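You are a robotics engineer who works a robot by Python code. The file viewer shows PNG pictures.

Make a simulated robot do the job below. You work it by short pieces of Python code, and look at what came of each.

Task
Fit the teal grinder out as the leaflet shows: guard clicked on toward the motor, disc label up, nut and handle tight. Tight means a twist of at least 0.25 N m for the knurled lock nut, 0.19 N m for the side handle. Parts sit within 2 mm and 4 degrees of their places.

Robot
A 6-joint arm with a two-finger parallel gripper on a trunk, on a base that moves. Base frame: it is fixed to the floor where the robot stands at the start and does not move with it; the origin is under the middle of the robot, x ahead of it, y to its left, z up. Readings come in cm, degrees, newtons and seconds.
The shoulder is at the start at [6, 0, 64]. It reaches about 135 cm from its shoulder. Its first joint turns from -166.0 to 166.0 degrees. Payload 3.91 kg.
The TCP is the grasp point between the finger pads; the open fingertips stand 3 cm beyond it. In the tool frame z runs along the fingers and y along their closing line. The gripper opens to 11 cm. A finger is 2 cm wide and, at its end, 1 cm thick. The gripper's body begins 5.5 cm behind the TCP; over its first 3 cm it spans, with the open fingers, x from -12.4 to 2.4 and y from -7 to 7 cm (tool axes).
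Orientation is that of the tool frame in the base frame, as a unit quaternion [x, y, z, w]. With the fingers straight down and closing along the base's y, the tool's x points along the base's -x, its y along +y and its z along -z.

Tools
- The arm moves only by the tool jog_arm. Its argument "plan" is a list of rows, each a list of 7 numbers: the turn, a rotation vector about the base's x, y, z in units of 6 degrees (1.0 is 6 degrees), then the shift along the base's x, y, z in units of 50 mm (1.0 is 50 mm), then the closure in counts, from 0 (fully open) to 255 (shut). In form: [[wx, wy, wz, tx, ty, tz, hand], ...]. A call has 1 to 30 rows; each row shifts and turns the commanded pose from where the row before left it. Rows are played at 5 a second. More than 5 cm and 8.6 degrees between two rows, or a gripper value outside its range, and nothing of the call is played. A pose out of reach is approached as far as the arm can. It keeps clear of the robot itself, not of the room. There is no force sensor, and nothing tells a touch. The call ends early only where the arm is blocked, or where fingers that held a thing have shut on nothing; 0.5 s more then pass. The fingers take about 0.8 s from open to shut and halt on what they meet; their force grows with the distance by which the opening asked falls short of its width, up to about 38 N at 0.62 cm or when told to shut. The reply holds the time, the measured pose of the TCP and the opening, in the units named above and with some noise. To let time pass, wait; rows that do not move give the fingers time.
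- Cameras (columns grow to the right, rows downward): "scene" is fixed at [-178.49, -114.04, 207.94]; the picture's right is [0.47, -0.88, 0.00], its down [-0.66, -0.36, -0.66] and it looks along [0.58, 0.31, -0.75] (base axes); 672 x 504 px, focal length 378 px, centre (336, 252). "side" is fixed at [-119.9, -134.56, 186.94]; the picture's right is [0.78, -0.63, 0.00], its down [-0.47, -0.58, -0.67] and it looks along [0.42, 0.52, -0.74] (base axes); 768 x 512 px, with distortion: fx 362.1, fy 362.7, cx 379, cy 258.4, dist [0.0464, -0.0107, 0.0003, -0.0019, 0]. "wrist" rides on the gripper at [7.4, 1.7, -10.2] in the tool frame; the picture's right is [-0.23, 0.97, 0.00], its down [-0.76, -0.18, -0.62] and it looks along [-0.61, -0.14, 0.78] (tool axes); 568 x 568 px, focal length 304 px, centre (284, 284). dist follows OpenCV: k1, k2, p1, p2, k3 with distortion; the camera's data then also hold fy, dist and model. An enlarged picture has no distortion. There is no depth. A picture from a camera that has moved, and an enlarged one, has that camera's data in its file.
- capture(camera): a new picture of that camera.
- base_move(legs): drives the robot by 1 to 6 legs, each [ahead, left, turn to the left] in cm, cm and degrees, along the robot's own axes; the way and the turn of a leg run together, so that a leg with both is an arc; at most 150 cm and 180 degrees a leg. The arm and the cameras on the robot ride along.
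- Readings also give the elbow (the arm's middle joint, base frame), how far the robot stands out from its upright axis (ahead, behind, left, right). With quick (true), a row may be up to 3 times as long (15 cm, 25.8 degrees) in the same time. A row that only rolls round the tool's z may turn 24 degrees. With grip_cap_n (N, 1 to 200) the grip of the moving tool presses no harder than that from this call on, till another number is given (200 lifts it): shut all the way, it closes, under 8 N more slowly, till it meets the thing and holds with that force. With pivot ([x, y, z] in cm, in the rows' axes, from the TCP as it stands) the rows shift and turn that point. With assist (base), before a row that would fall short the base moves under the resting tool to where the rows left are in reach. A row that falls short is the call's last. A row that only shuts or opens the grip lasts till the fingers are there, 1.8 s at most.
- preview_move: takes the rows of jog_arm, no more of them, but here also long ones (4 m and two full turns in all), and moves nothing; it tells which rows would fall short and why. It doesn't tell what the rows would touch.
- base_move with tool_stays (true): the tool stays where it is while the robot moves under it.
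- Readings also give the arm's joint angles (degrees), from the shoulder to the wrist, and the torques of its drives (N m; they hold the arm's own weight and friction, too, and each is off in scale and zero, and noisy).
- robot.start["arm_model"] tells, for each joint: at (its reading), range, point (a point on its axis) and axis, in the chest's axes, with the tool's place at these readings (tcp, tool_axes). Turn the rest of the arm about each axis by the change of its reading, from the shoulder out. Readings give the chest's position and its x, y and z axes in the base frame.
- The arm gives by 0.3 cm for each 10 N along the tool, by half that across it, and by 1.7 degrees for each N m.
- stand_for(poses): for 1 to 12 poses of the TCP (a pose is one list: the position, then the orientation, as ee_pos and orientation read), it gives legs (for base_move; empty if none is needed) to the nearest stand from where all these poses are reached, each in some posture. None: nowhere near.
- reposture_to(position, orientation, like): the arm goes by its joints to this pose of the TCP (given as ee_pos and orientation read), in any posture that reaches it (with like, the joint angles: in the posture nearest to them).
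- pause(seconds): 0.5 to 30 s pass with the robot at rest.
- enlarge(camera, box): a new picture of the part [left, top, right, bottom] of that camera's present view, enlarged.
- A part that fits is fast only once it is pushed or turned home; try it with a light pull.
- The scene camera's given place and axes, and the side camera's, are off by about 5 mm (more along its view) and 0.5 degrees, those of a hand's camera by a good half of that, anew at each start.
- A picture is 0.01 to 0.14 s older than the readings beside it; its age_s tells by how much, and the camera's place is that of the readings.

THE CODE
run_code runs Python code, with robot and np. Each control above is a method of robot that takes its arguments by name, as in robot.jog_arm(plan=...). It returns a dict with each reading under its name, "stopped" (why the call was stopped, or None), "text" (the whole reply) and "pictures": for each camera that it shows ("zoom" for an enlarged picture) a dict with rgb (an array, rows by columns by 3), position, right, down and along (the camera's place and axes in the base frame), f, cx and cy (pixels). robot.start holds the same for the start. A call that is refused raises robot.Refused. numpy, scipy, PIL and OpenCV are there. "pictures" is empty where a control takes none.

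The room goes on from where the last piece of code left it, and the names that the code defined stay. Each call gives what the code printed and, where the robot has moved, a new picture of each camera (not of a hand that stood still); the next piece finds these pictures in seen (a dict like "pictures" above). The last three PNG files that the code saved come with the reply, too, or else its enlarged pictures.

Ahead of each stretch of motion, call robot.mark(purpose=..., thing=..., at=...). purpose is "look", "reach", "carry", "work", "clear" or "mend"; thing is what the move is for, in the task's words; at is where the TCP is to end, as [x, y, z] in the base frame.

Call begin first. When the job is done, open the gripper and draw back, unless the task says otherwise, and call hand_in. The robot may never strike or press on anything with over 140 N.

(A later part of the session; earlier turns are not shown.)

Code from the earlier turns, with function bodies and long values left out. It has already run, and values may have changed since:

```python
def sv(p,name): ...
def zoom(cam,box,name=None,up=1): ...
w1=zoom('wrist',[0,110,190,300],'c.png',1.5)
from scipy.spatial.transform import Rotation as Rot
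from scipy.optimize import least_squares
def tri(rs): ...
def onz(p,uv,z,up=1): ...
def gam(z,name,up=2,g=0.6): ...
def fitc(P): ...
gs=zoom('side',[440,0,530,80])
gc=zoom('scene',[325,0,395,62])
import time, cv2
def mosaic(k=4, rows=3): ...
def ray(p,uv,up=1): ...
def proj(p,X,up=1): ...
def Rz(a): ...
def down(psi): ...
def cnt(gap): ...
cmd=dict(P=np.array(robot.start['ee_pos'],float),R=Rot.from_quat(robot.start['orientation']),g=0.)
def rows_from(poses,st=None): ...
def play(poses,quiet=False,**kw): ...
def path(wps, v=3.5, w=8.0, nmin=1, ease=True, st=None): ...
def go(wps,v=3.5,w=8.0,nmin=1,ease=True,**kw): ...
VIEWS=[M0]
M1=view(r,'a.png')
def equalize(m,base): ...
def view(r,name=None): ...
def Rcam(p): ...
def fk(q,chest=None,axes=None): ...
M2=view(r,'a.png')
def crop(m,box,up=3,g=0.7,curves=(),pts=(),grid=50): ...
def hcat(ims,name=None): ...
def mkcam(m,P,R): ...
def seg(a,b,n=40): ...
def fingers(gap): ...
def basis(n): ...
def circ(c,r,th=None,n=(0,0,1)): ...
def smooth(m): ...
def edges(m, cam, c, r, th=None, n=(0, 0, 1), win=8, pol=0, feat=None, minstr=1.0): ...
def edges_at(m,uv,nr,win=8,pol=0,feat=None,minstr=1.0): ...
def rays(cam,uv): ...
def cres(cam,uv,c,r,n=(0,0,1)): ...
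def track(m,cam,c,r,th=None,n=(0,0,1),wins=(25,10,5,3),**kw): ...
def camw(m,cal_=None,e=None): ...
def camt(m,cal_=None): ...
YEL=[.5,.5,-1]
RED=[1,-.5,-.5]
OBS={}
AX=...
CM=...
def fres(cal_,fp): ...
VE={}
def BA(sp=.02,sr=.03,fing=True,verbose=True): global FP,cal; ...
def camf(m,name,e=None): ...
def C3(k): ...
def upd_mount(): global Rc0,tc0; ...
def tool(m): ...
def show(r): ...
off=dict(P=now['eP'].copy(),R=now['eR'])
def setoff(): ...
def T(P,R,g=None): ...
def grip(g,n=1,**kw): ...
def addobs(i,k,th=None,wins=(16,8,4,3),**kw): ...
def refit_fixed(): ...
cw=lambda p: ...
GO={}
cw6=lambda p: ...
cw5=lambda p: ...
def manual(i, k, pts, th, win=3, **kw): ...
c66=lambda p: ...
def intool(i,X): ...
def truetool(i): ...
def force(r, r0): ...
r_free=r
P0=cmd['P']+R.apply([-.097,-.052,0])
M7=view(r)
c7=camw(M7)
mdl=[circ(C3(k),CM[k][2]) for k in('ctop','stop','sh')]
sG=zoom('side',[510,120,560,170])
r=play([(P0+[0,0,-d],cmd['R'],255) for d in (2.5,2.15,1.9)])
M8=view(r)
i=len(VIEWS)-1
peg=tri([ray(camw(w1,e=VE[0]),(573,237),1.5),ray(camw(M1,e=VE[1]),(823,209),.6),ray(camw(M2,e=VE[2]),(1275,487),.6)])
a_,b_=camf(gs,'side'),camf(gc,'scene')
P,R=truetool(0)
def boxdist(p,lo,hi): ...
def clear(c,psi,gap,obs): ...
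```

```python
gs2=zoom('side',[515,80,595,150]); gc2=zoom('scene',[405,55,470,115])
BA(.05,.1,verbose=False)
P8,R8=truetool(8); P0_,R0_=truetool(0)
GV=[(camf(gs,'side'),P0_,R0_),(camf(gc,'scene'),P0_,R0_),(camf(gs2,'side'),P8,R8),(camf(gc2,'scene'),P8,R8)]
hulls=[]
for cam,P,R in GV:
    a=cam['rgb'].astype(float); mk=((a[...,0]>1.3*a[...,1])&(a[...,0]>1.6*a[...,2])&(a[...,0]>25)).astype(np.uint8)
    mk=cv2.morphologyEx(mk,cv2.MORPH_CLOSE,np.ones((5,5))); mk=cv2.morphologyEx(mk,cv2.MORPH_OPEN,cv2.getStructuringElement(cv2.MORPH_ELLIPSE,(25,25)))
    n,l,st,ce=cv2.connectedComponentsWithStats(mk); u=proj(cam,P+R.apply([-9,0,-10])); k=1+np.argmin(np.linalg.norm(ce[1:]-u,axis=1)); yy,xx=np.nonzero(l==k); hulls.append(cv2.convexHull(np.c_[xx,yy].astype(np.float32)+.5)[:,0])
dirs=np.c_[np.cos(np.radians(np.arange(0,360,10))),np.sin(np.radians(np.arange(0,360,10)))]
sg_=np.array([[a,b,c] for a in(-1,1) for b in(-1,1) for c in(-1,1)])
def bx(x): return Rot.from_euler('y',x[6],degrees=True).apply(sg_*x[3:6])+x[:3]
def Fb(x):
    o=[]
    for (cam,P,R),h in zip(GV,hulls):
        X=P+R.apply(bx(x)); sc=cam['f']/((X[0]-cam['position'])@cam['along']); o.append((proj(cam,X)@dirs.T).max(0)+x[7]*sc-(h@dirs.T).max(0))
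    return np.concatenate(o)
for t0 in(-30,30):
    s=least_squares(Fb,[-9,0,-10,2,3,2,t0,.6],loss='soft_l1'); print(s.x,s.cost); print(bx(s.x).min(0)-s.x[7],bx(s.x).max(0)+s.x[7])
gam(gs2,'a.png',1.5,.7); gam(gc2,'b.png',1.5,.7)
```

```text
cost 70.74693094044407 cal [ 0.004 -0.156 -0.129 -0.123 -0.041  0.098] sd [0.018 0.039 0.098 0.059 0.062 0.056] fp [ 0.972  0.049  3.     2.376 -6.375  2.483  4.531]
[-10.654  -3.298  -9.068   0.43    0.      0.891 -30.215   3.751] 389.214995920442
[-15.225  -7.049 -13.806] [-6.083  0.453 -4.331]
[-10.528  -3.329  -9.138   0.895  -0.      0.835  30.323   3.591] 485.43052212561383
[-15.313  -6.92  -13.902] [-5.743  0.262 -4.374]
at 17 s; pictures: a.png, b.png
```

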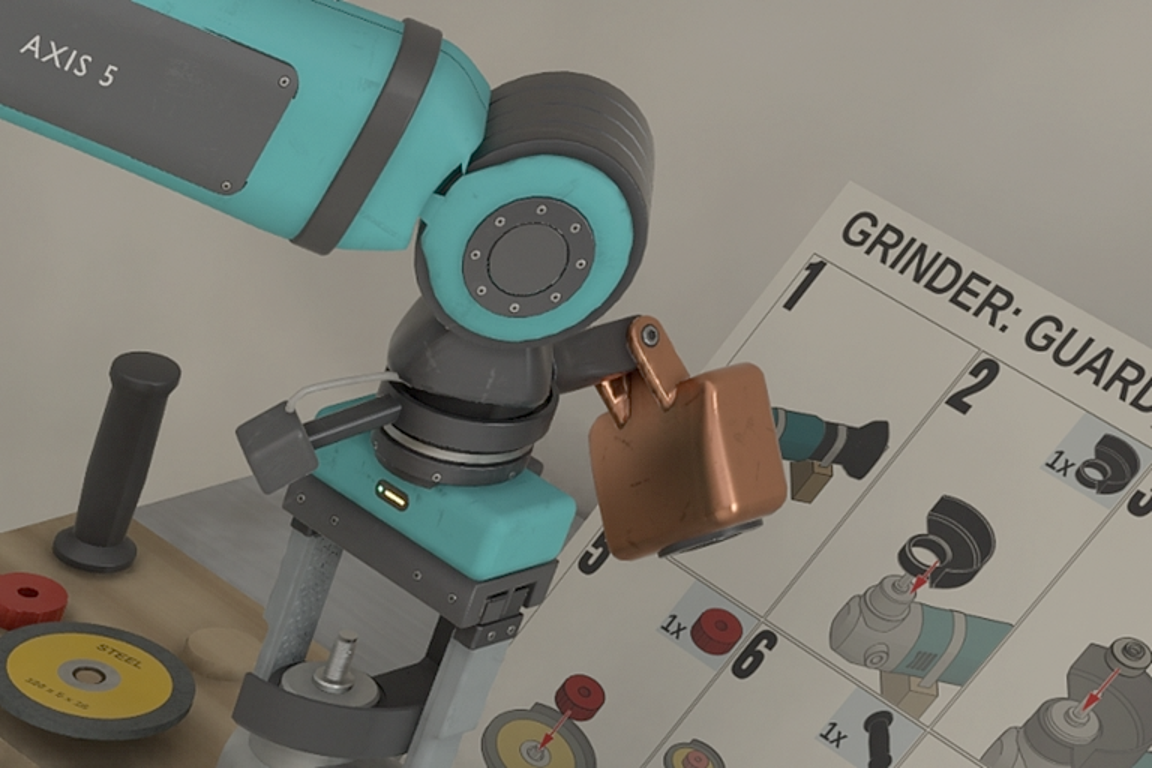

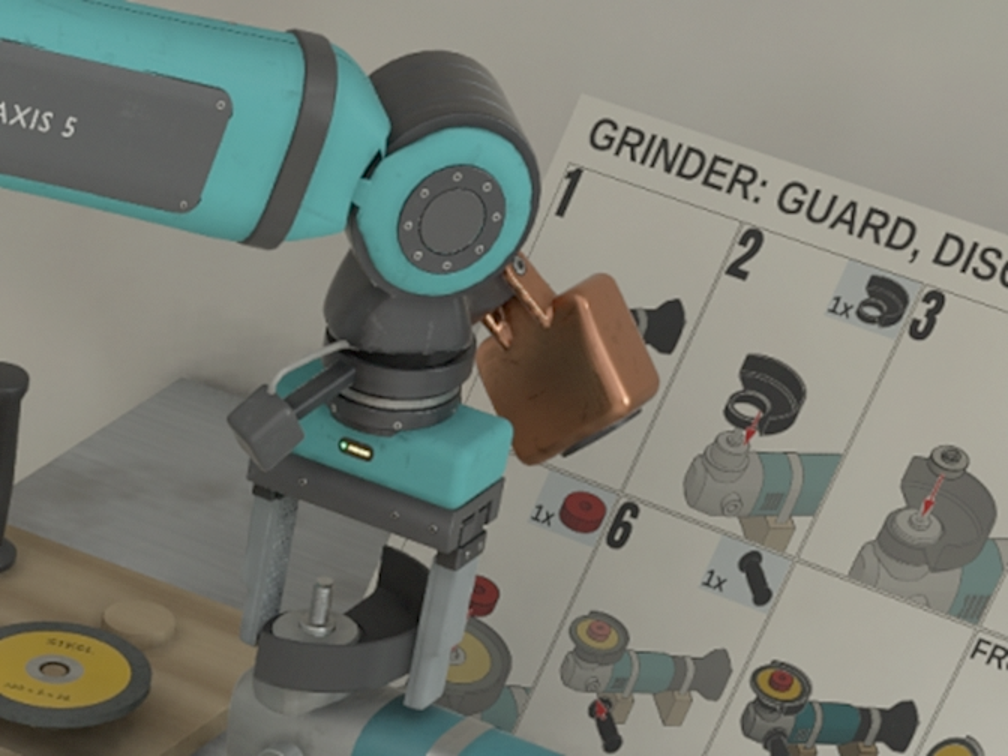

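```python
robot.mark(purpose='clear',thing='guard',at=[39.9,-56.7,99.5])
r=play([(P0+[0,0,-2.12],cmd['R'],cnt(9.0)),(P0+[0,0,-2.12],cmd['R'],cnt(9.6))],quiet=True); print(r['finger_gap'])
robot.mark(purpose='reach',thing='flange',at=[50.85,-27.24,84.42])
off.update(P=np.array([-.14,.12,.13]),R=Rot.from_rotvec(np.radians([.12,-.12,.1])))
P1=cmd['P'].copy(); F=np.array(AX['fl'])
r=go([(P1+[0,0,3],None,None),(P1+[0,0,6.0],None,None),T((42.5,-50,101),down(-18),cnt(8)),T((49.5,-31,93.5),down(-37),cnt(4.3)),T((*F,88.3),down(-40),cnt(4.3))],v=3.3)
M9=view(r,'a.png'); i=len(VIEWS)-1
```

```text
9.59
t 21.5 pos [50.89, -27.13, 88.24] camP [ 50.853 -27.175  88.343] err [-0.157  0.182  0.173] rot err [-0.121 -0.19   0.213] gap 4.24 stopped None
   q [31.2, -5.2, 0.0, 115.3, -0.1, 69.7, 8.7] tau [0.63, -15.94, -0.75, -19.99, 0.13, -0.17, -0.01]
at 21 s; pictures: scene, wrist, side, a.png
```

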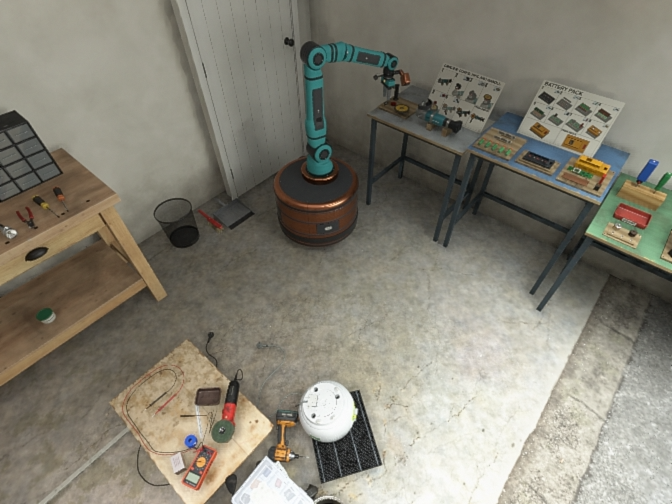

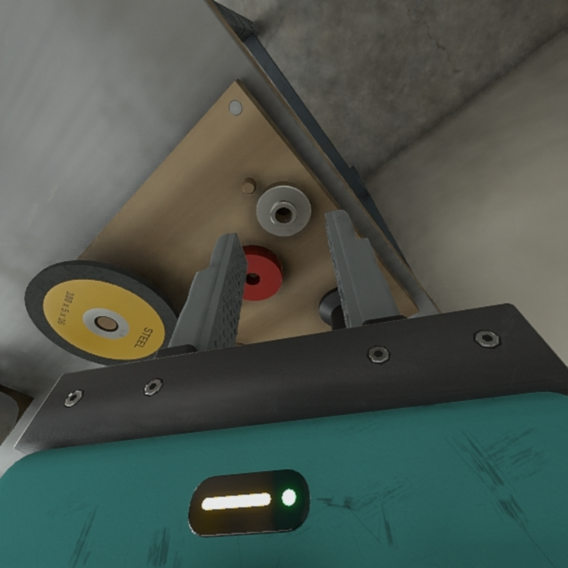

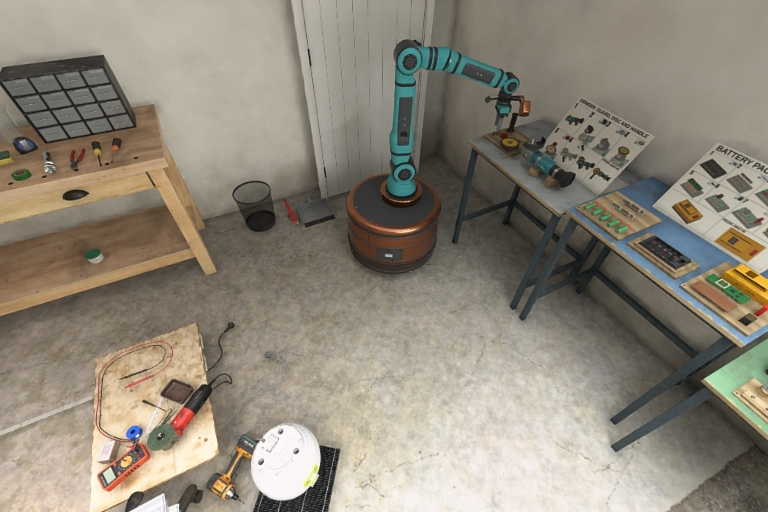

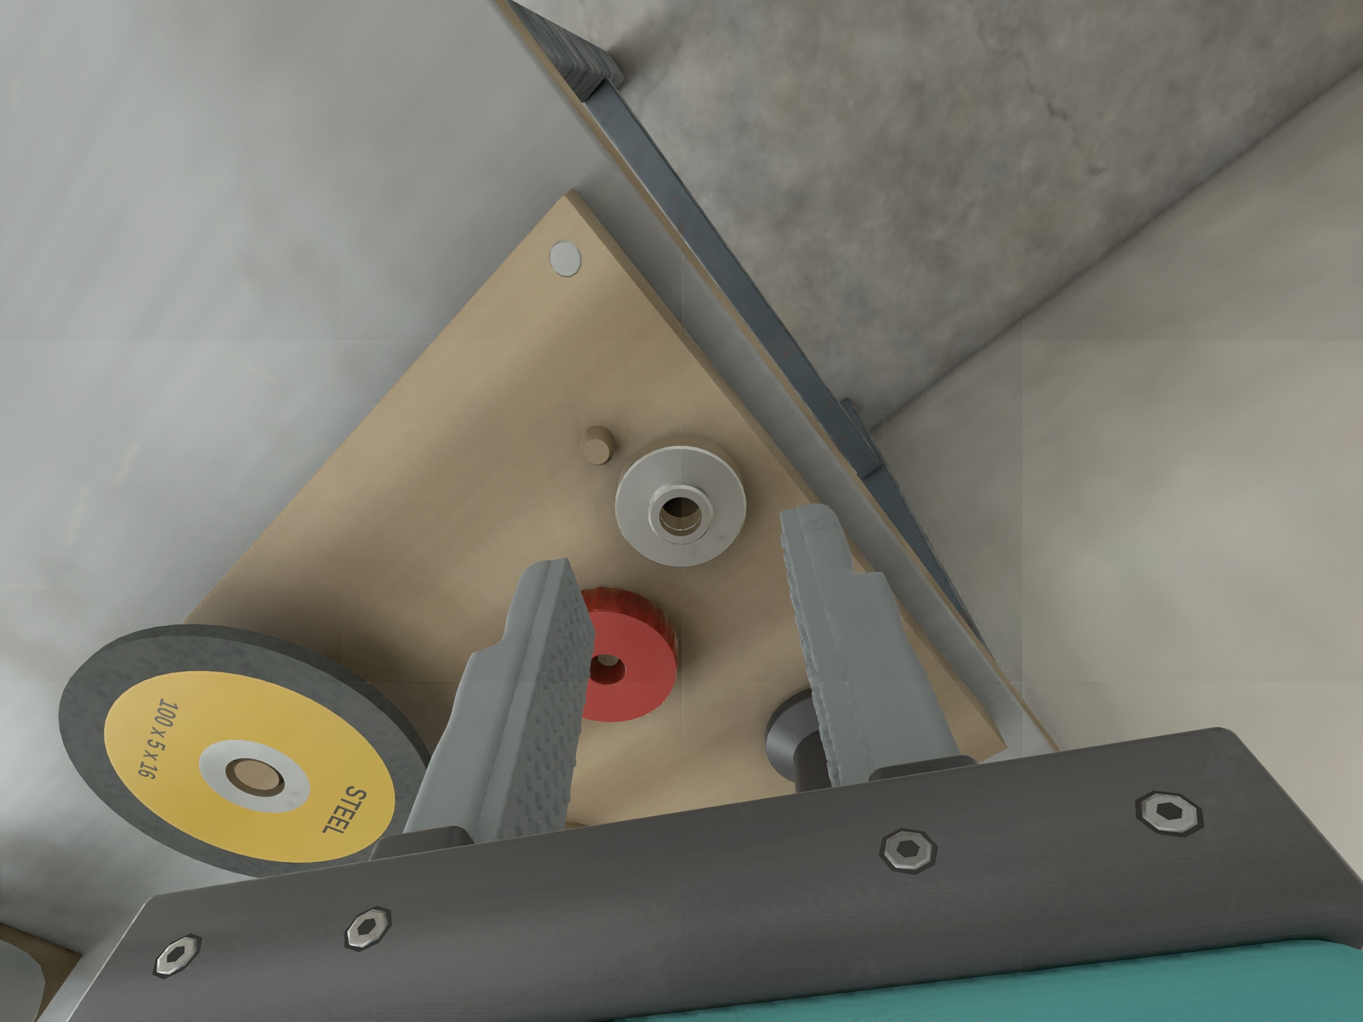

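```python
addobs(i,'label',pol=-1,feat=YEL); addobs(i,'labin',pol=1,feat=YEL); addobs(i,'screw',pol=1,feat=[-.5,-.5,1]); addobs(i,'nut',np.arange(-70,20,3),pol=-1,feat=RED)
addobs(i,'fl',np.arange(-120,30,3),pol=1,feat=YEL); addobs(i,'flh',np.arange(70,200,4),pol=1,wins=(10,6,3))
addobs(i,'screw',pol=1,feat=YEL)
BA(.05,.1)
print('flange in tool',intool(i,C3('fl')), 'handle top in tool',intool(i,C3('htop')))
P,R=truetool(i); print(P,(R*down(-40).inv()).as_rotvec(degrees=True),P-cmd['P'])
gs3=zoom('side',[480,80,570,170]); gam(gs3,'a.png',1.8,.7)
crop(M9,(950,680,1300,980),3).save('b.png')
```

```text
label 9 90 [ 45.518 -40.608  83.938] 3.923 0.26
labin 9 90 [ 45.518 -40.607  83.939] 1.512 0.04
screw 9 0 [ 45.797 -24.465  81.237] 0.329 99
nut 9 30 [ 52.004 -32.272  82.439] 1.961 0.08
fl 9 50 [ 50.876 -27.295  82.015] 1.593 0.39
flh 9 33 [ 50.89  -27.308  82.375] 0.513 0.05
screw 9 90 [ 45.791 -24.506  81.237] 0.334 0.36
cost 84.04800731009263 cal [ 0.013 -0.158 -0.144 -0.108 -0.048  0.095] sd [0.017 0.038 0.089 0.051 0.058 0.054] fp [ 0.973  0.057  3.     2.373 -6.386  2.489  4.542]
  res nut 3 0.74
label [ 45.51 -40.49] [83.968  3.906] sd [0.04  0.025] [0.091 0.004]
labin [ 45.51 -40.49] [83.968  1.505] sd [0.04  0.025] [0.091 0.002]
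nut [ 51.962 -32.183] [82.47   1.956] sd [0.041 0.025] [0.092 0.005]
fl [ 50.848 -27.242] [82.035  1.592] sd [0.041 0.027] [0.093 0.006]
flh [ 50.848 -27.242] [82.398  0.501] sd [0.041 0.027] [0.092 0.004]
screw [ 45.776 -24.468] [81.254  0.332] sd [0.042 0.029] [0.092 0.002]
screw2 [ 59.104 -49.339] [81.258  0.337] sd [0.046 0.032] [0.092 0.001]
wall [ 56.087 -41.294] [85.046  5.702] sd [0.042 0.027] [0.093 0.012]
htop [ 59.434 -30.771] [91.341  1.686] sd [0.045 0.028] [0.093 0.014]
ctop [ 40.192 -55.207] [92.193  1.944] sd [0.058 0.034] [0.125 0.012]
sh [ 40.192 -55.207] [90.408  2.616] sd [0.058 0.034] [0.136 0.018]
stop [ 40.192 -55.207] [94.593  0.398] sd [0.058 0.034] [0.116 0.005]
step [ 40.192 -55.207] [92.6    0.817] sd [0.058 0.034] [0.123 0.006]
b1 [ 34.712 -61.343  80.134] [0.067 0.159 0.561]
b2 [ 32.413 -71.75   80.074] [0.069 0.25  0.4  ]
b3 [ 34.061 -64.414  84.179] [0.061 0.157 0.351]
b4 [ 31.745 -74.909  84.66 ] [0.072 0.232 0.275]
view 0 [ 0.001 -0.094 -0.018  0.009 -0.062  0.025]
view 1 [-0.021  0.007 -0.033  0.025  0.002  0.02 ]
view 2 [-0.085  0.041 -0.009 -0.014  0.056  0.065]
view 3 [-0.028 -0.047 -0.039  0.02   0.114  0.018]
view 4 [ 0.045  0.062  0.023 -0.031 -0.086 -0.034]
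view 5 [ 0.075 -0.02   0.077  0.001 -0.025  0.023]
view 6 [ 0.032  0.009 -0.003 -0.013 -0.059 -0.022]
view 7 [-0.027  0.002 -0.013 -0.022 -0.02  -0.013]
view 8 [-0.023  0.    -0.013 -0.021 -0.022 -0.018]
view 9 [ 0.009 -0.027  0.027  0.049 -0.017 -0.026]
flange in tool [-0.034 -0.045  6.264] handle top in tool [-8.911  2.726 -3.025]
[ 50.849 -27.162  88.299] [-0.22  -0.017  0.122] [-0.161  0.196  0.129]
at 21 s; pictures: a.png, b.png
```

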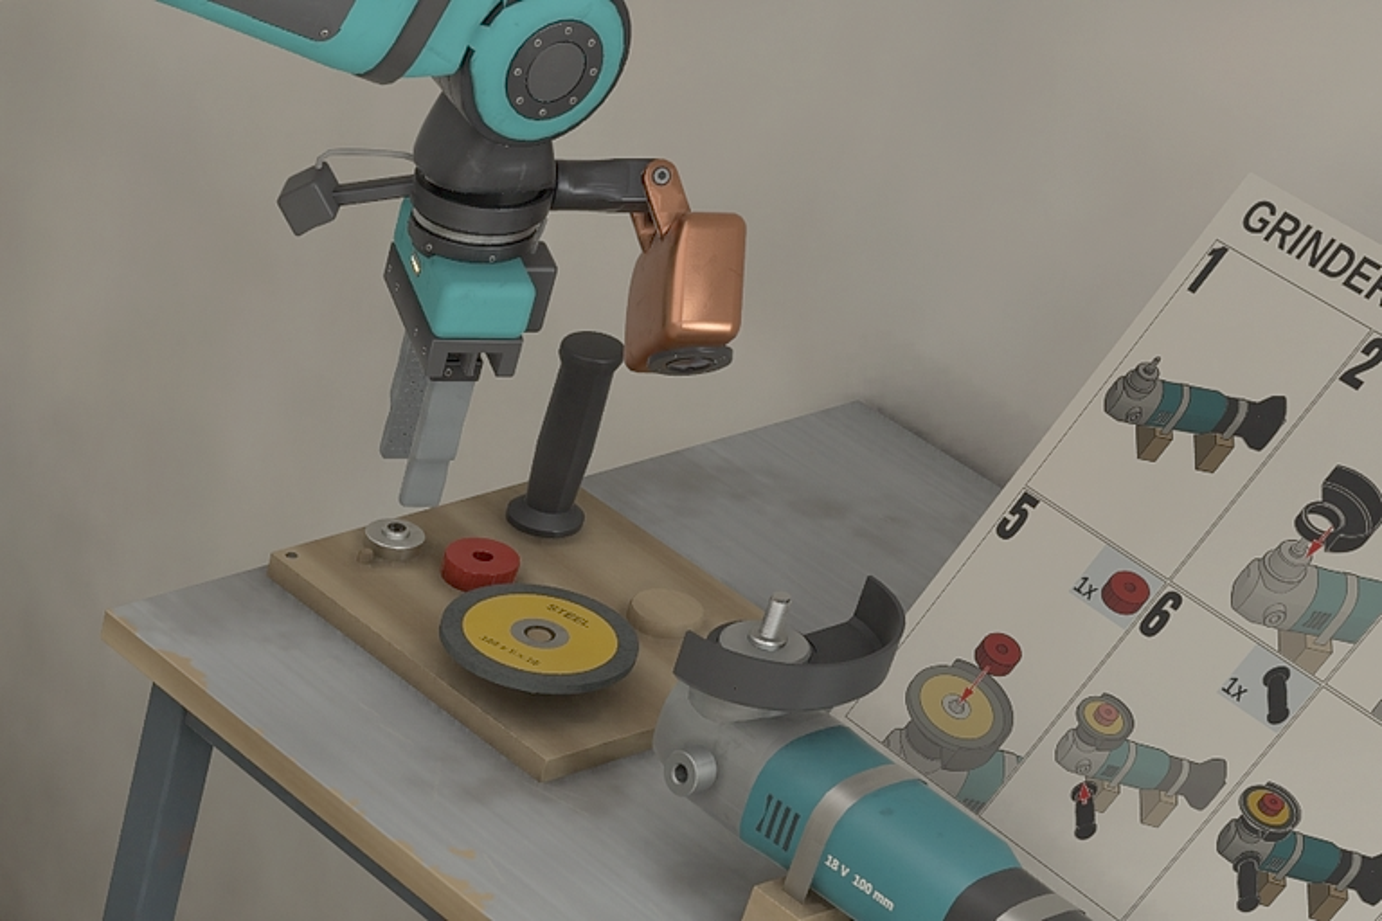

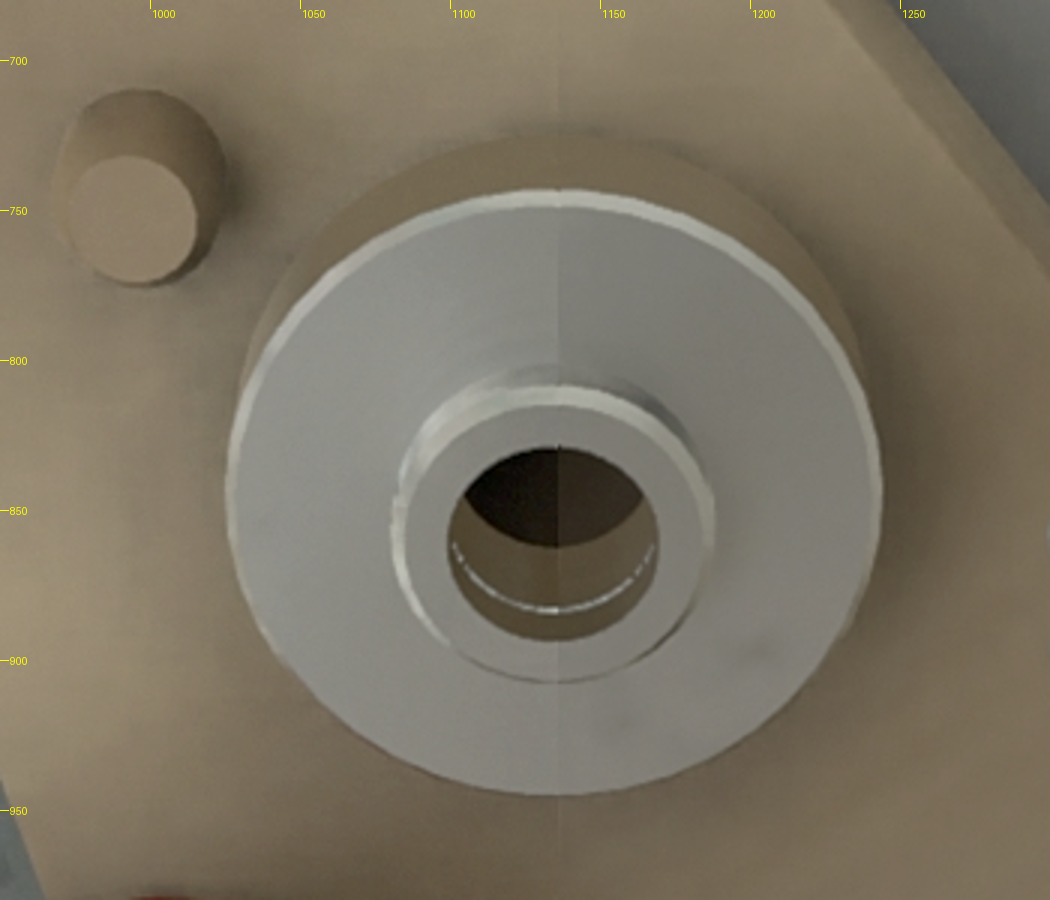

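```python
off.update(P=P-cmd['P'],R=R*cmd['R'].inv())
r=go([T((*AX['fl'],84.42),down(-40))],v=1.5)
r=grip(255,grip_cap_n=25)
M10=view(r); i=len(VIEWS)-1
addobs(i,'label',pol=-1,feat=YEL,th=np.arange(60,260,3)); addobs(i,'screw',pol=1,feat=YEL)
ct=camt(M10)
print(track(M10,ct,[0,0,2.03],.5,np.arange(-60,60,4),wins=(16,8,3),pol=1)[1:])
gam(M10,'a.png',.6,.75)
```

```text
t 22.9 pos [50.8, -27.25, 84.32] camP [ 50.788 -27.251  84.374] err [-0.221  0.187  0.083] rot err [-0.353 -0.14   0.316] gap 4.24 stopped None
   q [31.3, -4.0, 0.0, 118.4, -0.1, 65.5, 8.5] tau [0.15, -17.81, -0.52, -20.07, -0.05, -0.23, 0.05]
t 23.8 pos [50.81, -27.24, 84.31] camP [ 50.8   -27.243  84.365] err [-0.21   0.195  0.073] rot err [-0.263 -0.07   0.361] gap 3.12 stopped None
   q [31.4, -4.0, 0.0, 118.3, 0.0, 65.6, 8.5] tau [0.94, -16.7, -0.34, -19.99, -0.16, -0.08, 0.09]
label 10 59 [ 45.494 -40.466  83.968] 3.913 0.21
screw 10 85 [ 45.777 -24.435  81.254] 0.336 0.57
(array([-0.054, -0.018,  2.03 ]), np.float64(0.5194078097797757), np.float64(0.05498474522447607))
at 24 s; pictures: scene, wrist, side, a.png
```

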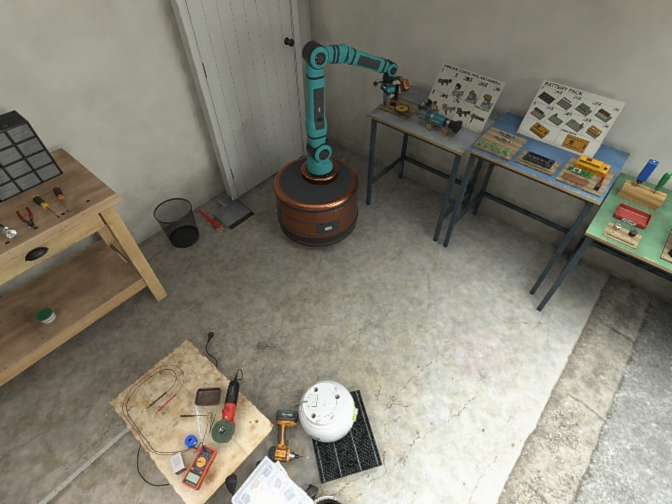

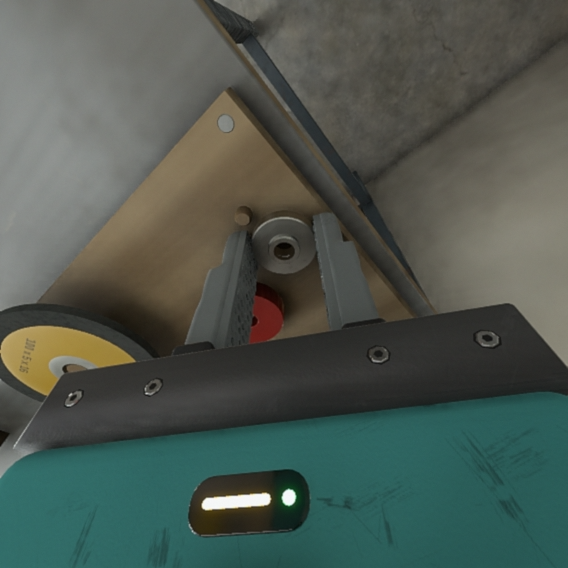

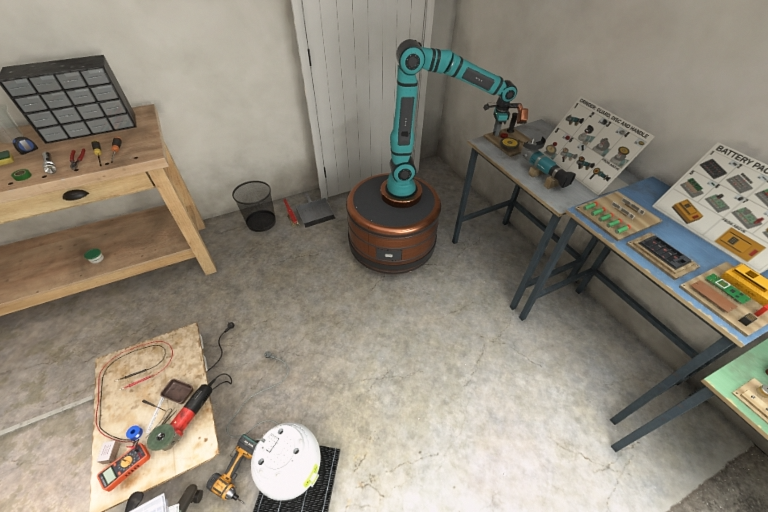

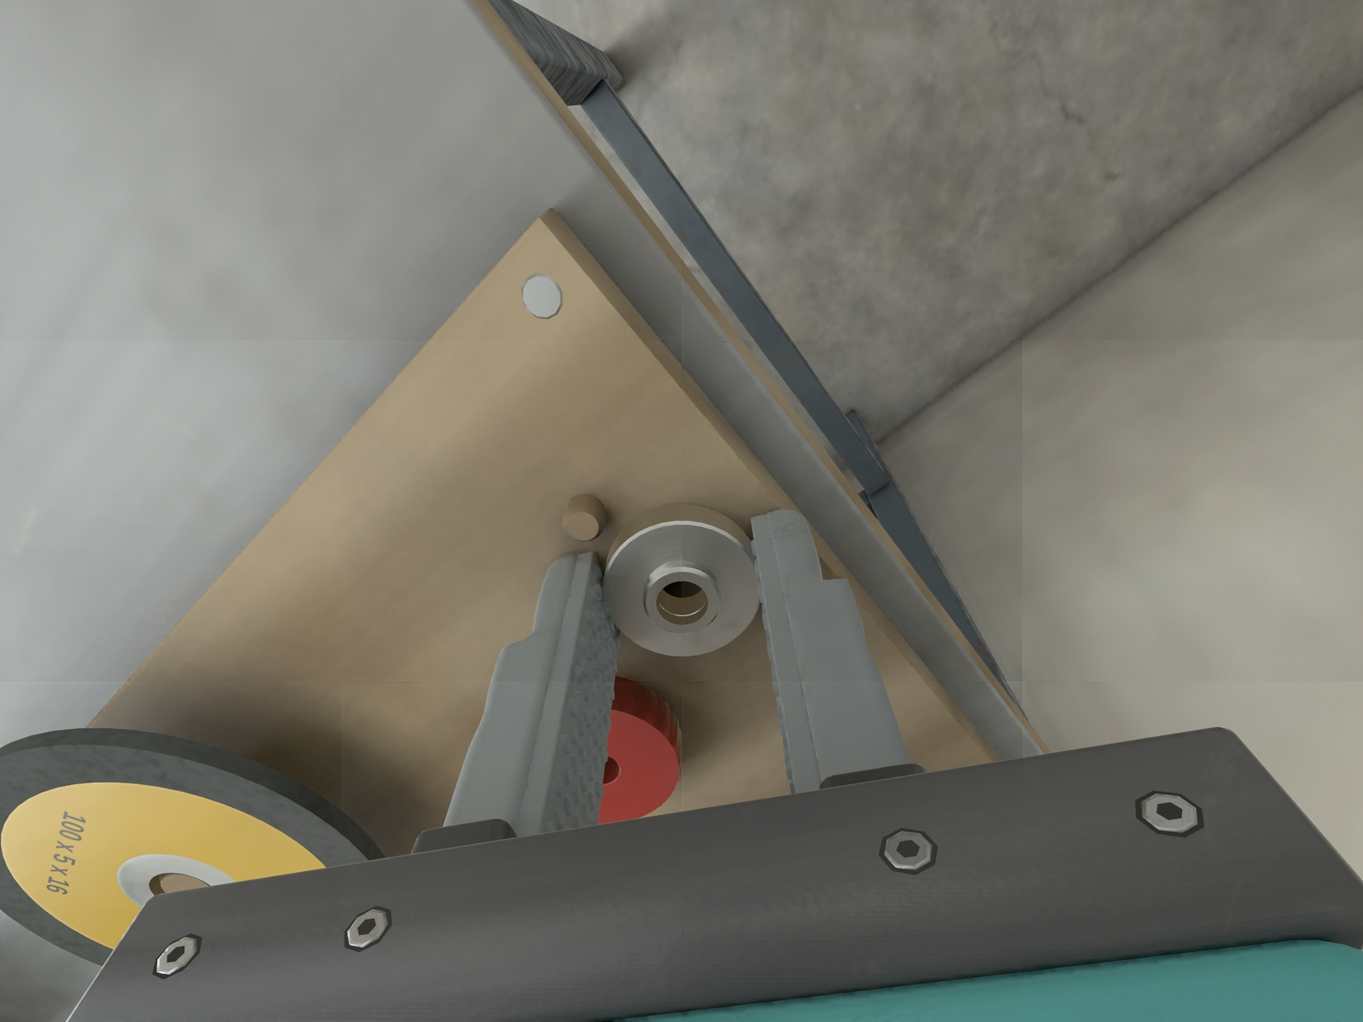

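```python
robot.mark(purpose='carry',thing='flange',at=[40.19,-55.21,95.75])
off.update(P=np.array([-.17,.11,.12]),R=Rot.from_rotvec(np.radians([.14,-.1,.17])))
P1=cmd['P'].copy(); SP=np.array(AX['sp']); Rt=down(-45)
Pt=np.r_[SP,95.9]-Rt.apply([-.03,-.01,3.13])
r=go([(P1+[0,0,3],None,None),(P1+[-.6,-1,8],None,None),T((44,-45,100.5),down(-43)),T(Pt+[0.3,.8,2],Rt),T(Pt,Rt)],v=3.3)
M11=view(r); i=len(VIEWS)-1
c_=camw(M11); mdl=[circ(C3(k),CM[k][2]) for k in('ctop','stop','step')]
crop(M11,(800,500,1500,1200),1.5,curves=[proj(c_,c) for c in mdl]).save('a.png')
```

```text
t 27.3 pos [40.36, -55.09, 98.99] camP [ 40.374 -55.286  98.957] err [0.026 0.002 0.047] rot err [0.036 0.181 0.125] gap 3.12 stopped None
   q [58.1, 5.0, 0.0, 92.9, -0.2, 82.0, -13.0] tau [1.44, -26.52, -0.68, -21.72, -0.05, -0.12, 0.05]
at 27 s; pictures: scene, wrist, side, a.png
```

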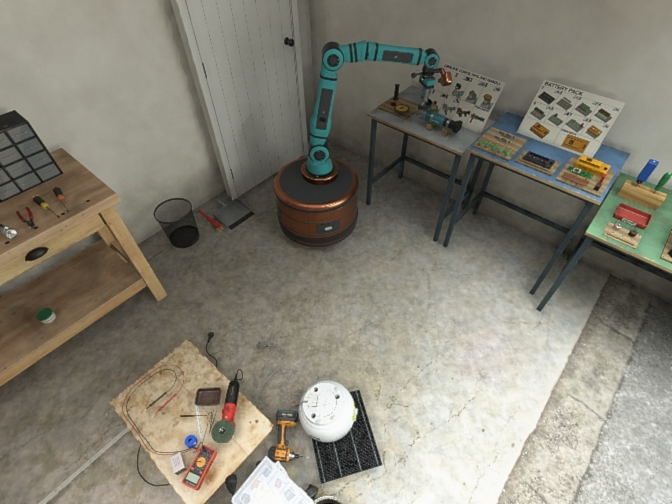

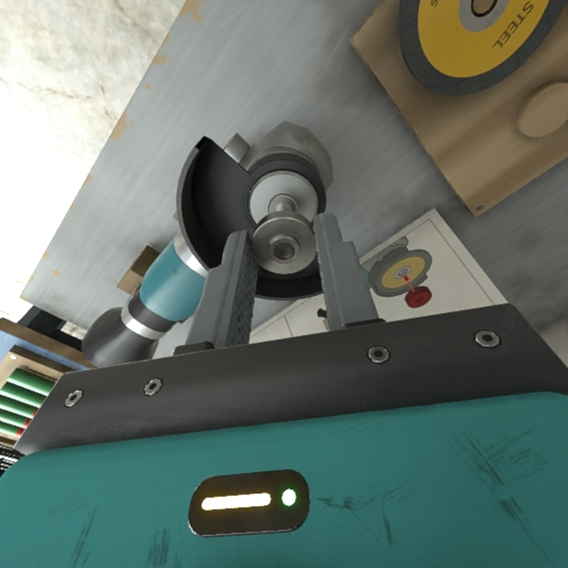

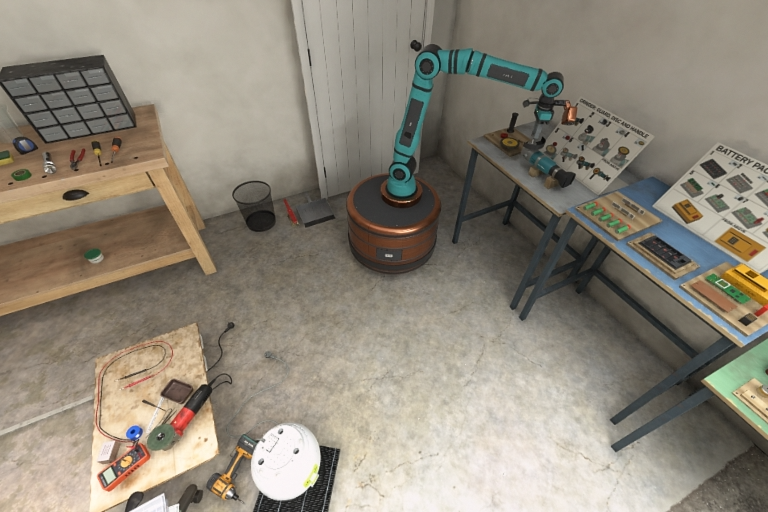

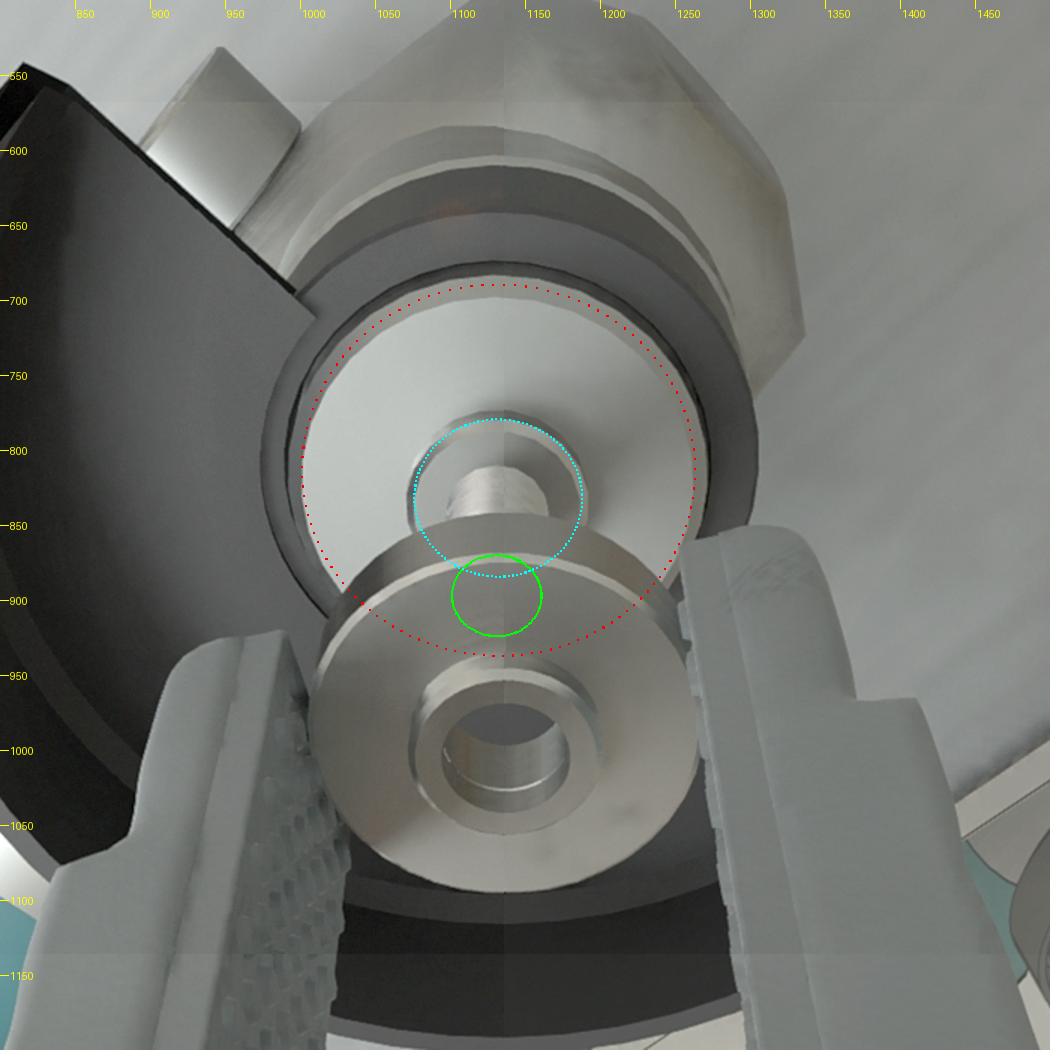

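```python
cw11=lambda p:np.array(p)/1.5+[800,500]
manual(i,'ctop',cw11([(302,480),(350,355),(495,296),(620,338),(692,470),(335,580)]),np.arange(30,260,3),pol=-1)
addobs(i,'label',pol=-1,feat=YEL); addobs(i,'labin',pol=1,feat=YEL); addobs(i,'screw2',pol=1,feat=YEL,wins=(10,6,3))
cw7=lambda p:np.array(p)/1.4+[1000,600]
for j in(7,8):
    manual(j,'ctop',cw7([(135,540),(200,405),(385,330),(560,395),(618,520),(530,695),(230,712)]),np.arange(40,300,3))
    manual(j,'stop',cw7([(347,735),(400,690),(463,730),(405,780)]),np.arange(0,360,6))
BA(.05,.1)
def flange_in_hand(m):
    ct=camt(m)
    a=track(m,ct,[-.05,0,2.03],.515,np.arange(-60,60,4),wins=(8,4,3),pol=1); b=track(m,ct,[-.05,0,3.15],.515,np.arange(145,235,4),wins=(8,4,3)); c=track(m,ct,[-.05,0,2.4],1.58,np.arange(140,230,3),wins=(8,4,3),pol=-1)
    for x in(a,b,c): print(len(x[0]),x[1:])
flange_in_hand(M11)
print('flh z in tool at grasp',intool(10,C3('flh')))
print('tip',intool(i,C3('stop')),'step',intool(i,C3('step')))
P,R=truetool(i); print(P,(R*Rt.inv()).as_rotvec(degrees=True),P-cmd['P'])
```

```text
ctop 11 74 [ 40.244 -55.315  92.193] 1.943 0.21
label 11 44 [ 45.555 -40.607  83.968] 3.906 0.07
labin 11 44 [ 45.556 -40.608  83.968] 1.505 0.02
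screw2 11 90 [ 59.157 -49.459  81.258] 0.343 0.49
ctop 7 86 [ 40.186 -55.216  92.193] 1.942 0.35
stop 7 54 [ 40.185 -55.219  94.593] 0.4 0.42
ctop 8 86 [ 40.189 -55.215  92.193] 1.942 0.36
stop 8 54 [ 40.188 -55.218  94.593] 0.4 0.41
cost 108.97525997400234 cal [ 0.017 -0.175 -0.133 -0.107 -0.027  0.079] sd [0.016 0.037 0.078 0.045 0.053 0.05 ] fp [ 0.973  0.052  3.     2.374 -6.379  2.486  4.536]
  res nut 3 0.74
label [ 45.51 -40.49] [83.938  3.908] sd [0.033 0.024] [0.083 0.004]
labin [ 45.51 -40.49] [83.938  1.506] sd [0.033 0.024] [0.083 0.002]
nut [ 51.963 -32.177] [82.44   1.957] sd [0.034 0.024] [0.084 0.005]
fl [ 50.847 -27.234] [82.006  1.592] sd [0.035 0.025] [0.084 0.006]
flh [ 50.847 -27.234] [82.369  0.501] sd [0.035 0.025] [0.084 0.004]
screw [ 45.772 -24.46 ] [81.225  0.334] sd [0.036 0.027] [0.084 0.001]
screw2 [ 59.113 -49.338] [81.228  0.338] sd [0.04  0.029] [0.084 0.001]
wall [ 56.092 -41.29 ] [85.017  5.705] sd [0.036 0.025] [0.085 0.011]
htop [ 59.438 -30.763] [91.315  1.687] sd [0.04  0.027] [0.084 0.014]
ctop [ 40.2   -55.218] [92.159  1.945] sd [0.038 0.03 ] [0.087 0.006]
sh [ 40.2   -55.218] [90.361  2.617] sd [0.038 0.03 ] [0.095 0.011]
stop [ 40.2   -55.218] [94.561  0.401] sd [0.038 0.03 ] [0.085 0.002]
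step [ 40.2   -55.218] [92.562  0.818] sd [0.038 0.03 ] [0.087 0.004]
b1 [ 34.718 -61.362  80.085] [0.057 0.152 0.526]
b2 [ 32.421 -71.781  80.023] [0.058 0.227 0.354]
b3 [ 34.067 -64.438  84.13 ] [0.05  0.145 0.317]
b4 [ 31.753 -74.942  84.615] [0.06  0.206 0.236]
view 0 [ 0.006 -0.094 -0.029  0.009 -0.071  0.031]
view 1 [-0.023  0.012 -0.033  0.019 -0.006  0.026]
view 2 [-0.094  0.045 -0.001 -0.021  0.05   0.07 ]
view 3 [-0.035 -0.044 -0.029  0.014  0.108  0.022]
view 4 [ 0.037  0.065  0.033 -0.037 -0.093 -0.03 ]
view 5 [ 0.059 -0.007  0.08   0.002 -0.028  0.021]
view 6 [ 0.015  0.012  0.004 -0.026 -0.06  -0.02 ]
view 7 [-0.026  0.002 -0.009 -0.06  -0.047 -0.041]
view 8 [-0.025  0.001 -0.01  -0.053 -0.049 -0.036]
view 9 [ 0.007 -0.03   0.027  0.054 -0.027 -0.02 ]
view 10 [-0.026  0.022  0.018  0.033  0.035 -0.038]
view 11 [ 0.005 -0.068 -0.062  0.051 -0.004  0.015]
30 (array([-0.041, -0.016,  2.03 ]), np.float64(0.5151867859132873), np.float64(0.050544275463887206))
23 (array([-0.098, -0.027,  3.15 ]), np.float64(0.5119302459219244), np.float64(0.05879936647074079))
30 (array([-0.021, -0.012,  2.4  ]), np.float64(1.6176792381497878), np.float64(0.1897691891723701))
flh z in tool at grasp [-0.025  0.054  1.994]
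tip [ 0.061 -0.083  4.396] step [ 0.055 -0.074  6.394]
[ 40.325 -55.198  98.956] [-0.058  0.302 -0.058] [-0.023  0.09   0.046]
at 27 s; pictures: none, as the robot has not moved
```

```python
def locate(i,keys):
    # pose of view i alone against the known circles
    def F(e):
        cam=camw(VIEWS[i],e=e); o=[e[:3]/.06,e[3:]/.08]
        for k in keys:
            uv=OBS.get((k,i),[])
            if len(uv)>7: o.append(cres(cam,uv,C3(k),CM[k][2])/.4*np.sqrt(6/len(uv)))
        return np.concatenate(o)
    s=least_squares(F,np.zeros(6),loss='soft_l1'); VE[i]=s.x; print('locate',s.x,round(s.cost,2))
r=go([(cmd['P']+R.apply([.11,-.06,1.05]),None,None)],v=.5)
m=view(r); i=len(VIEWS)-1
addobs(i,'label',pol=-1,feat=YEL); addobs(i,'labin',pol=1,feat=YEL); addobs(i,'screw2',pol=1,feat=YEL,wins=(10,6,3)); locate(i,['label','labin','screw2'])
addobs(i,'ctop',np.arange(50,240,3),wins=(5,3),pol=-1); locate(i,['label','labin','screw2','ctop'])
print('tip',intool(i,C3('stop')),'step',intool(i,C3('step')))
P,R=truetool(i); print(P,(R*Rt.inv()).as_rotvec(degrees=True),P-cmd['P'])
hcat([gam(zoom('side',[522,132,546,156]),'t.png',1,.7),gam(zoom('scene',[412,92,436,116]),'t.png',1,.7)],'t.png')
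```

```text
t 28.6 pos [40.27, -55.11, 98.04] camP [ 40.12  -55.34   97.866] err [-0.102 -0.086  0.006] rot err [-0.085  0.156  0.135] gap 3.12 stopped None
   q [58.2, 5.0, 0.0, 94.0, -0.2, 80.9, -13.1] tau [1.38, -25.39, -0.87, -22.33, 0.06, 0.01, -0.01]
label 12 44 [ 45.373 -40.699  83.938] 3.897 0.07
labin 12 44 [ 45.376 -40.702  83.938] 1.5 0.02
screw2 12 90 [ 58.957 -49.521  81.228] 0.341 0.48
locate [ 0.176 -0.025 -0.103  0.056  0.005  0.043] 7.69
ctop 12 56 [ 40.203 -55.211  92.159] 1.945 0.24
locate [ 0.167 -0.015 -0.102  0.078  0.015  0.049] 8.87
tip [-0.022 -0.027  3.365] step [-0.025 -0.017  5.363]
[ 40.218 -55.175  97.925] [-0.137  0.26  -0.064] [-0.004  0.079  0.064]
at 29 s; pictures: scene, wrist, side, t.png
```

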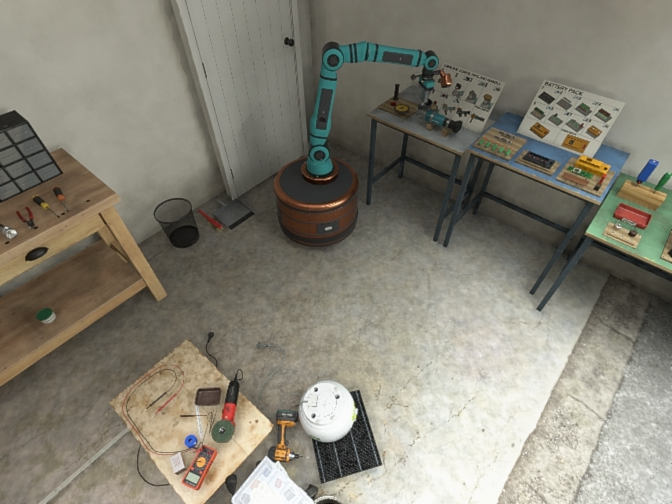

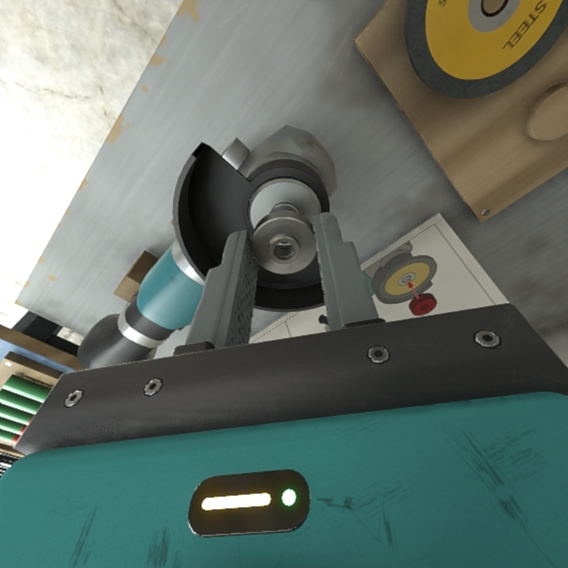

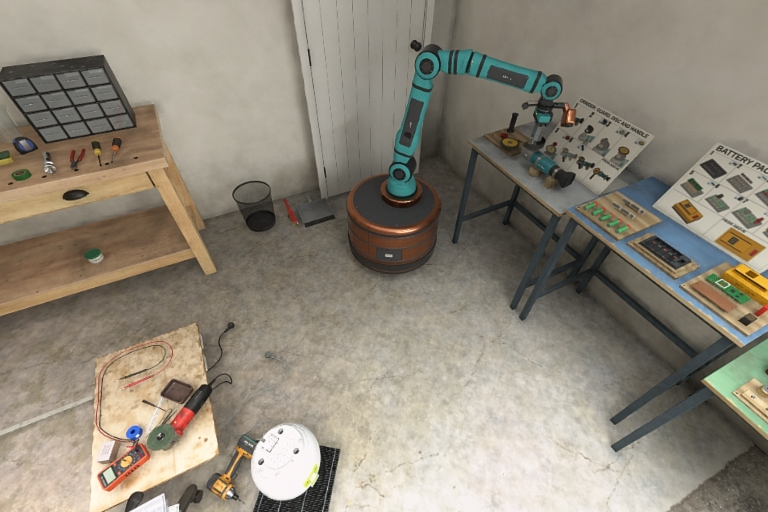

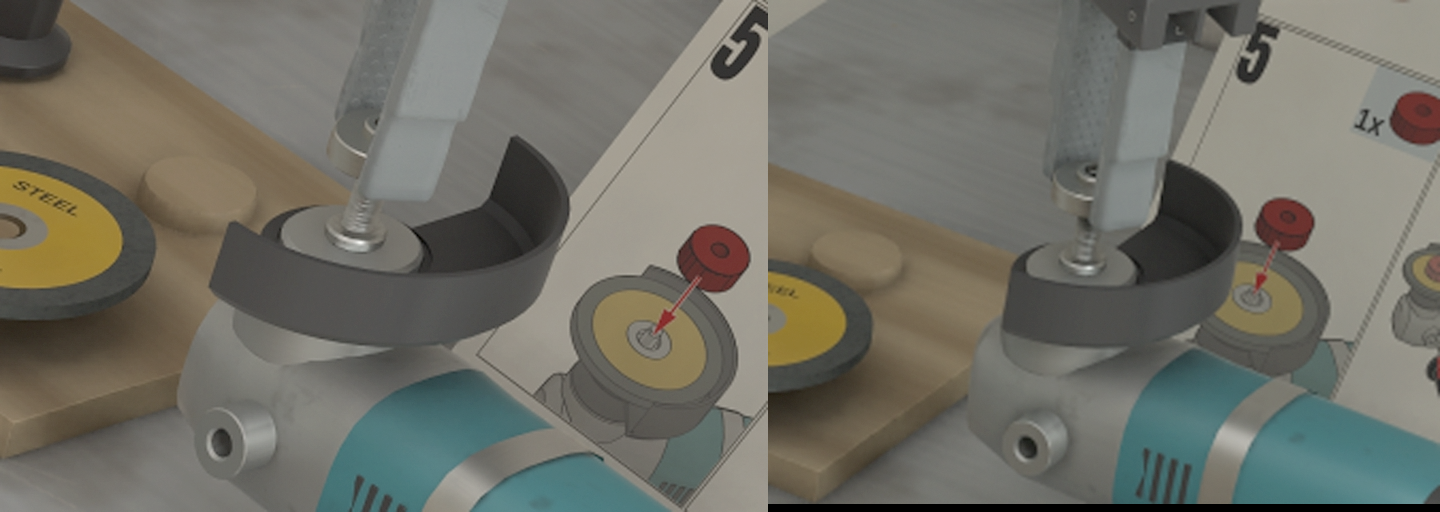

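```python
r_free=r; P0=cmd['P']+R.apply([.02,0,0])
r=play([(P0+[0,0,-d],cmd['R'],255) for d in (.15,.4,.75,1.2,1.65,2.05,2.35,2.55)])
print(force(r,r_free))
m=view(r); i=len(VIEWS)-1
addobs(i,'label',pol=-1,feat=YEL); addobs(i,'labin',pol=1,feat=YEL); addobs(i,'screw2',pol=1,feat=YEL,wins=(10,6,3)); locate(i,['label','labin','screw2'])
addobs(i,'ctop',np.arange(80,210,3),wins=(5,3),pol=-1); locate(i,['label','labin','screw2','ctop'])
print('tip',intool(i,C3('stop')),'step',intool(i,C3('step')))
P,R=truetool(i); print(P,(R*Rt.inv()).as_rotvec(degrees=True),P-cmd['P']); flange_in_hand(m)
crop(m,(800,600,1500,1250),1.4).save('a.png')
hcat([gam(zoom('side',[522,132,546,156]),'t.png',1,.7),gam(zoom('scene',[412,92,436,116]),'t.png',1,.7)],'t.png')
```

```text
t 30.4 pos [40.03, -55.17, 95.68] camP [ 40.095 -55.148  95.713] err [-0.114  0.092  0.402] rot err [-0.046 -0.049  0.068] gap 3.12 stopped None
   q [58.3, 5.2, 0.0, 96.1, -0.1, 78.4, -13.2] tau [2.68, -22.85, -0.59, -18.14, -0.97, -0.09, 0.13]
[ 3.708 -2.18   5.807]
label 13 38 [ 45.482 -40.462  83.938] 3.917 0.14
labin 13 40 [ 45.484 -40.463  83.938] 1.509 0.02
screw2 13 90 [ 59.117 -49.345  81.228] 0.344 0.37
locate [ 0.043  0.008  0.076  0.03   0.02  -0.033] 4.73
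ctop 13 26 [ 40.196 -55.202  92.159] 1.946 0.26
locate [ 0.044  0.032  0.067  0.056  0.011 -0.063] 6.31
tip [-0.057 -0.003  1.112] step [-0.056  0.003  3.11 ]
[ 40.163 -55.172  95.673] [-0.155  0.106 -0.046] [-0.045  0.068  0.362]
20 (array([-0.04 , -0.021,  2.03 ]), np.float64(0.5157652771903589), np.float64(0.06542592073008956))
11 (array([-0.391,  0.037,  3.15 ]), np.float64(0.2016479722373297), np.float64(0.28722218751387774))
30 (array([-0.061, -0.032,  2.4  ]), np.float64(1.5679451340641868), np.float64(0.08260799795139875))
at 30 s; pictures: scene, wrist, side, a.png, t.png
```

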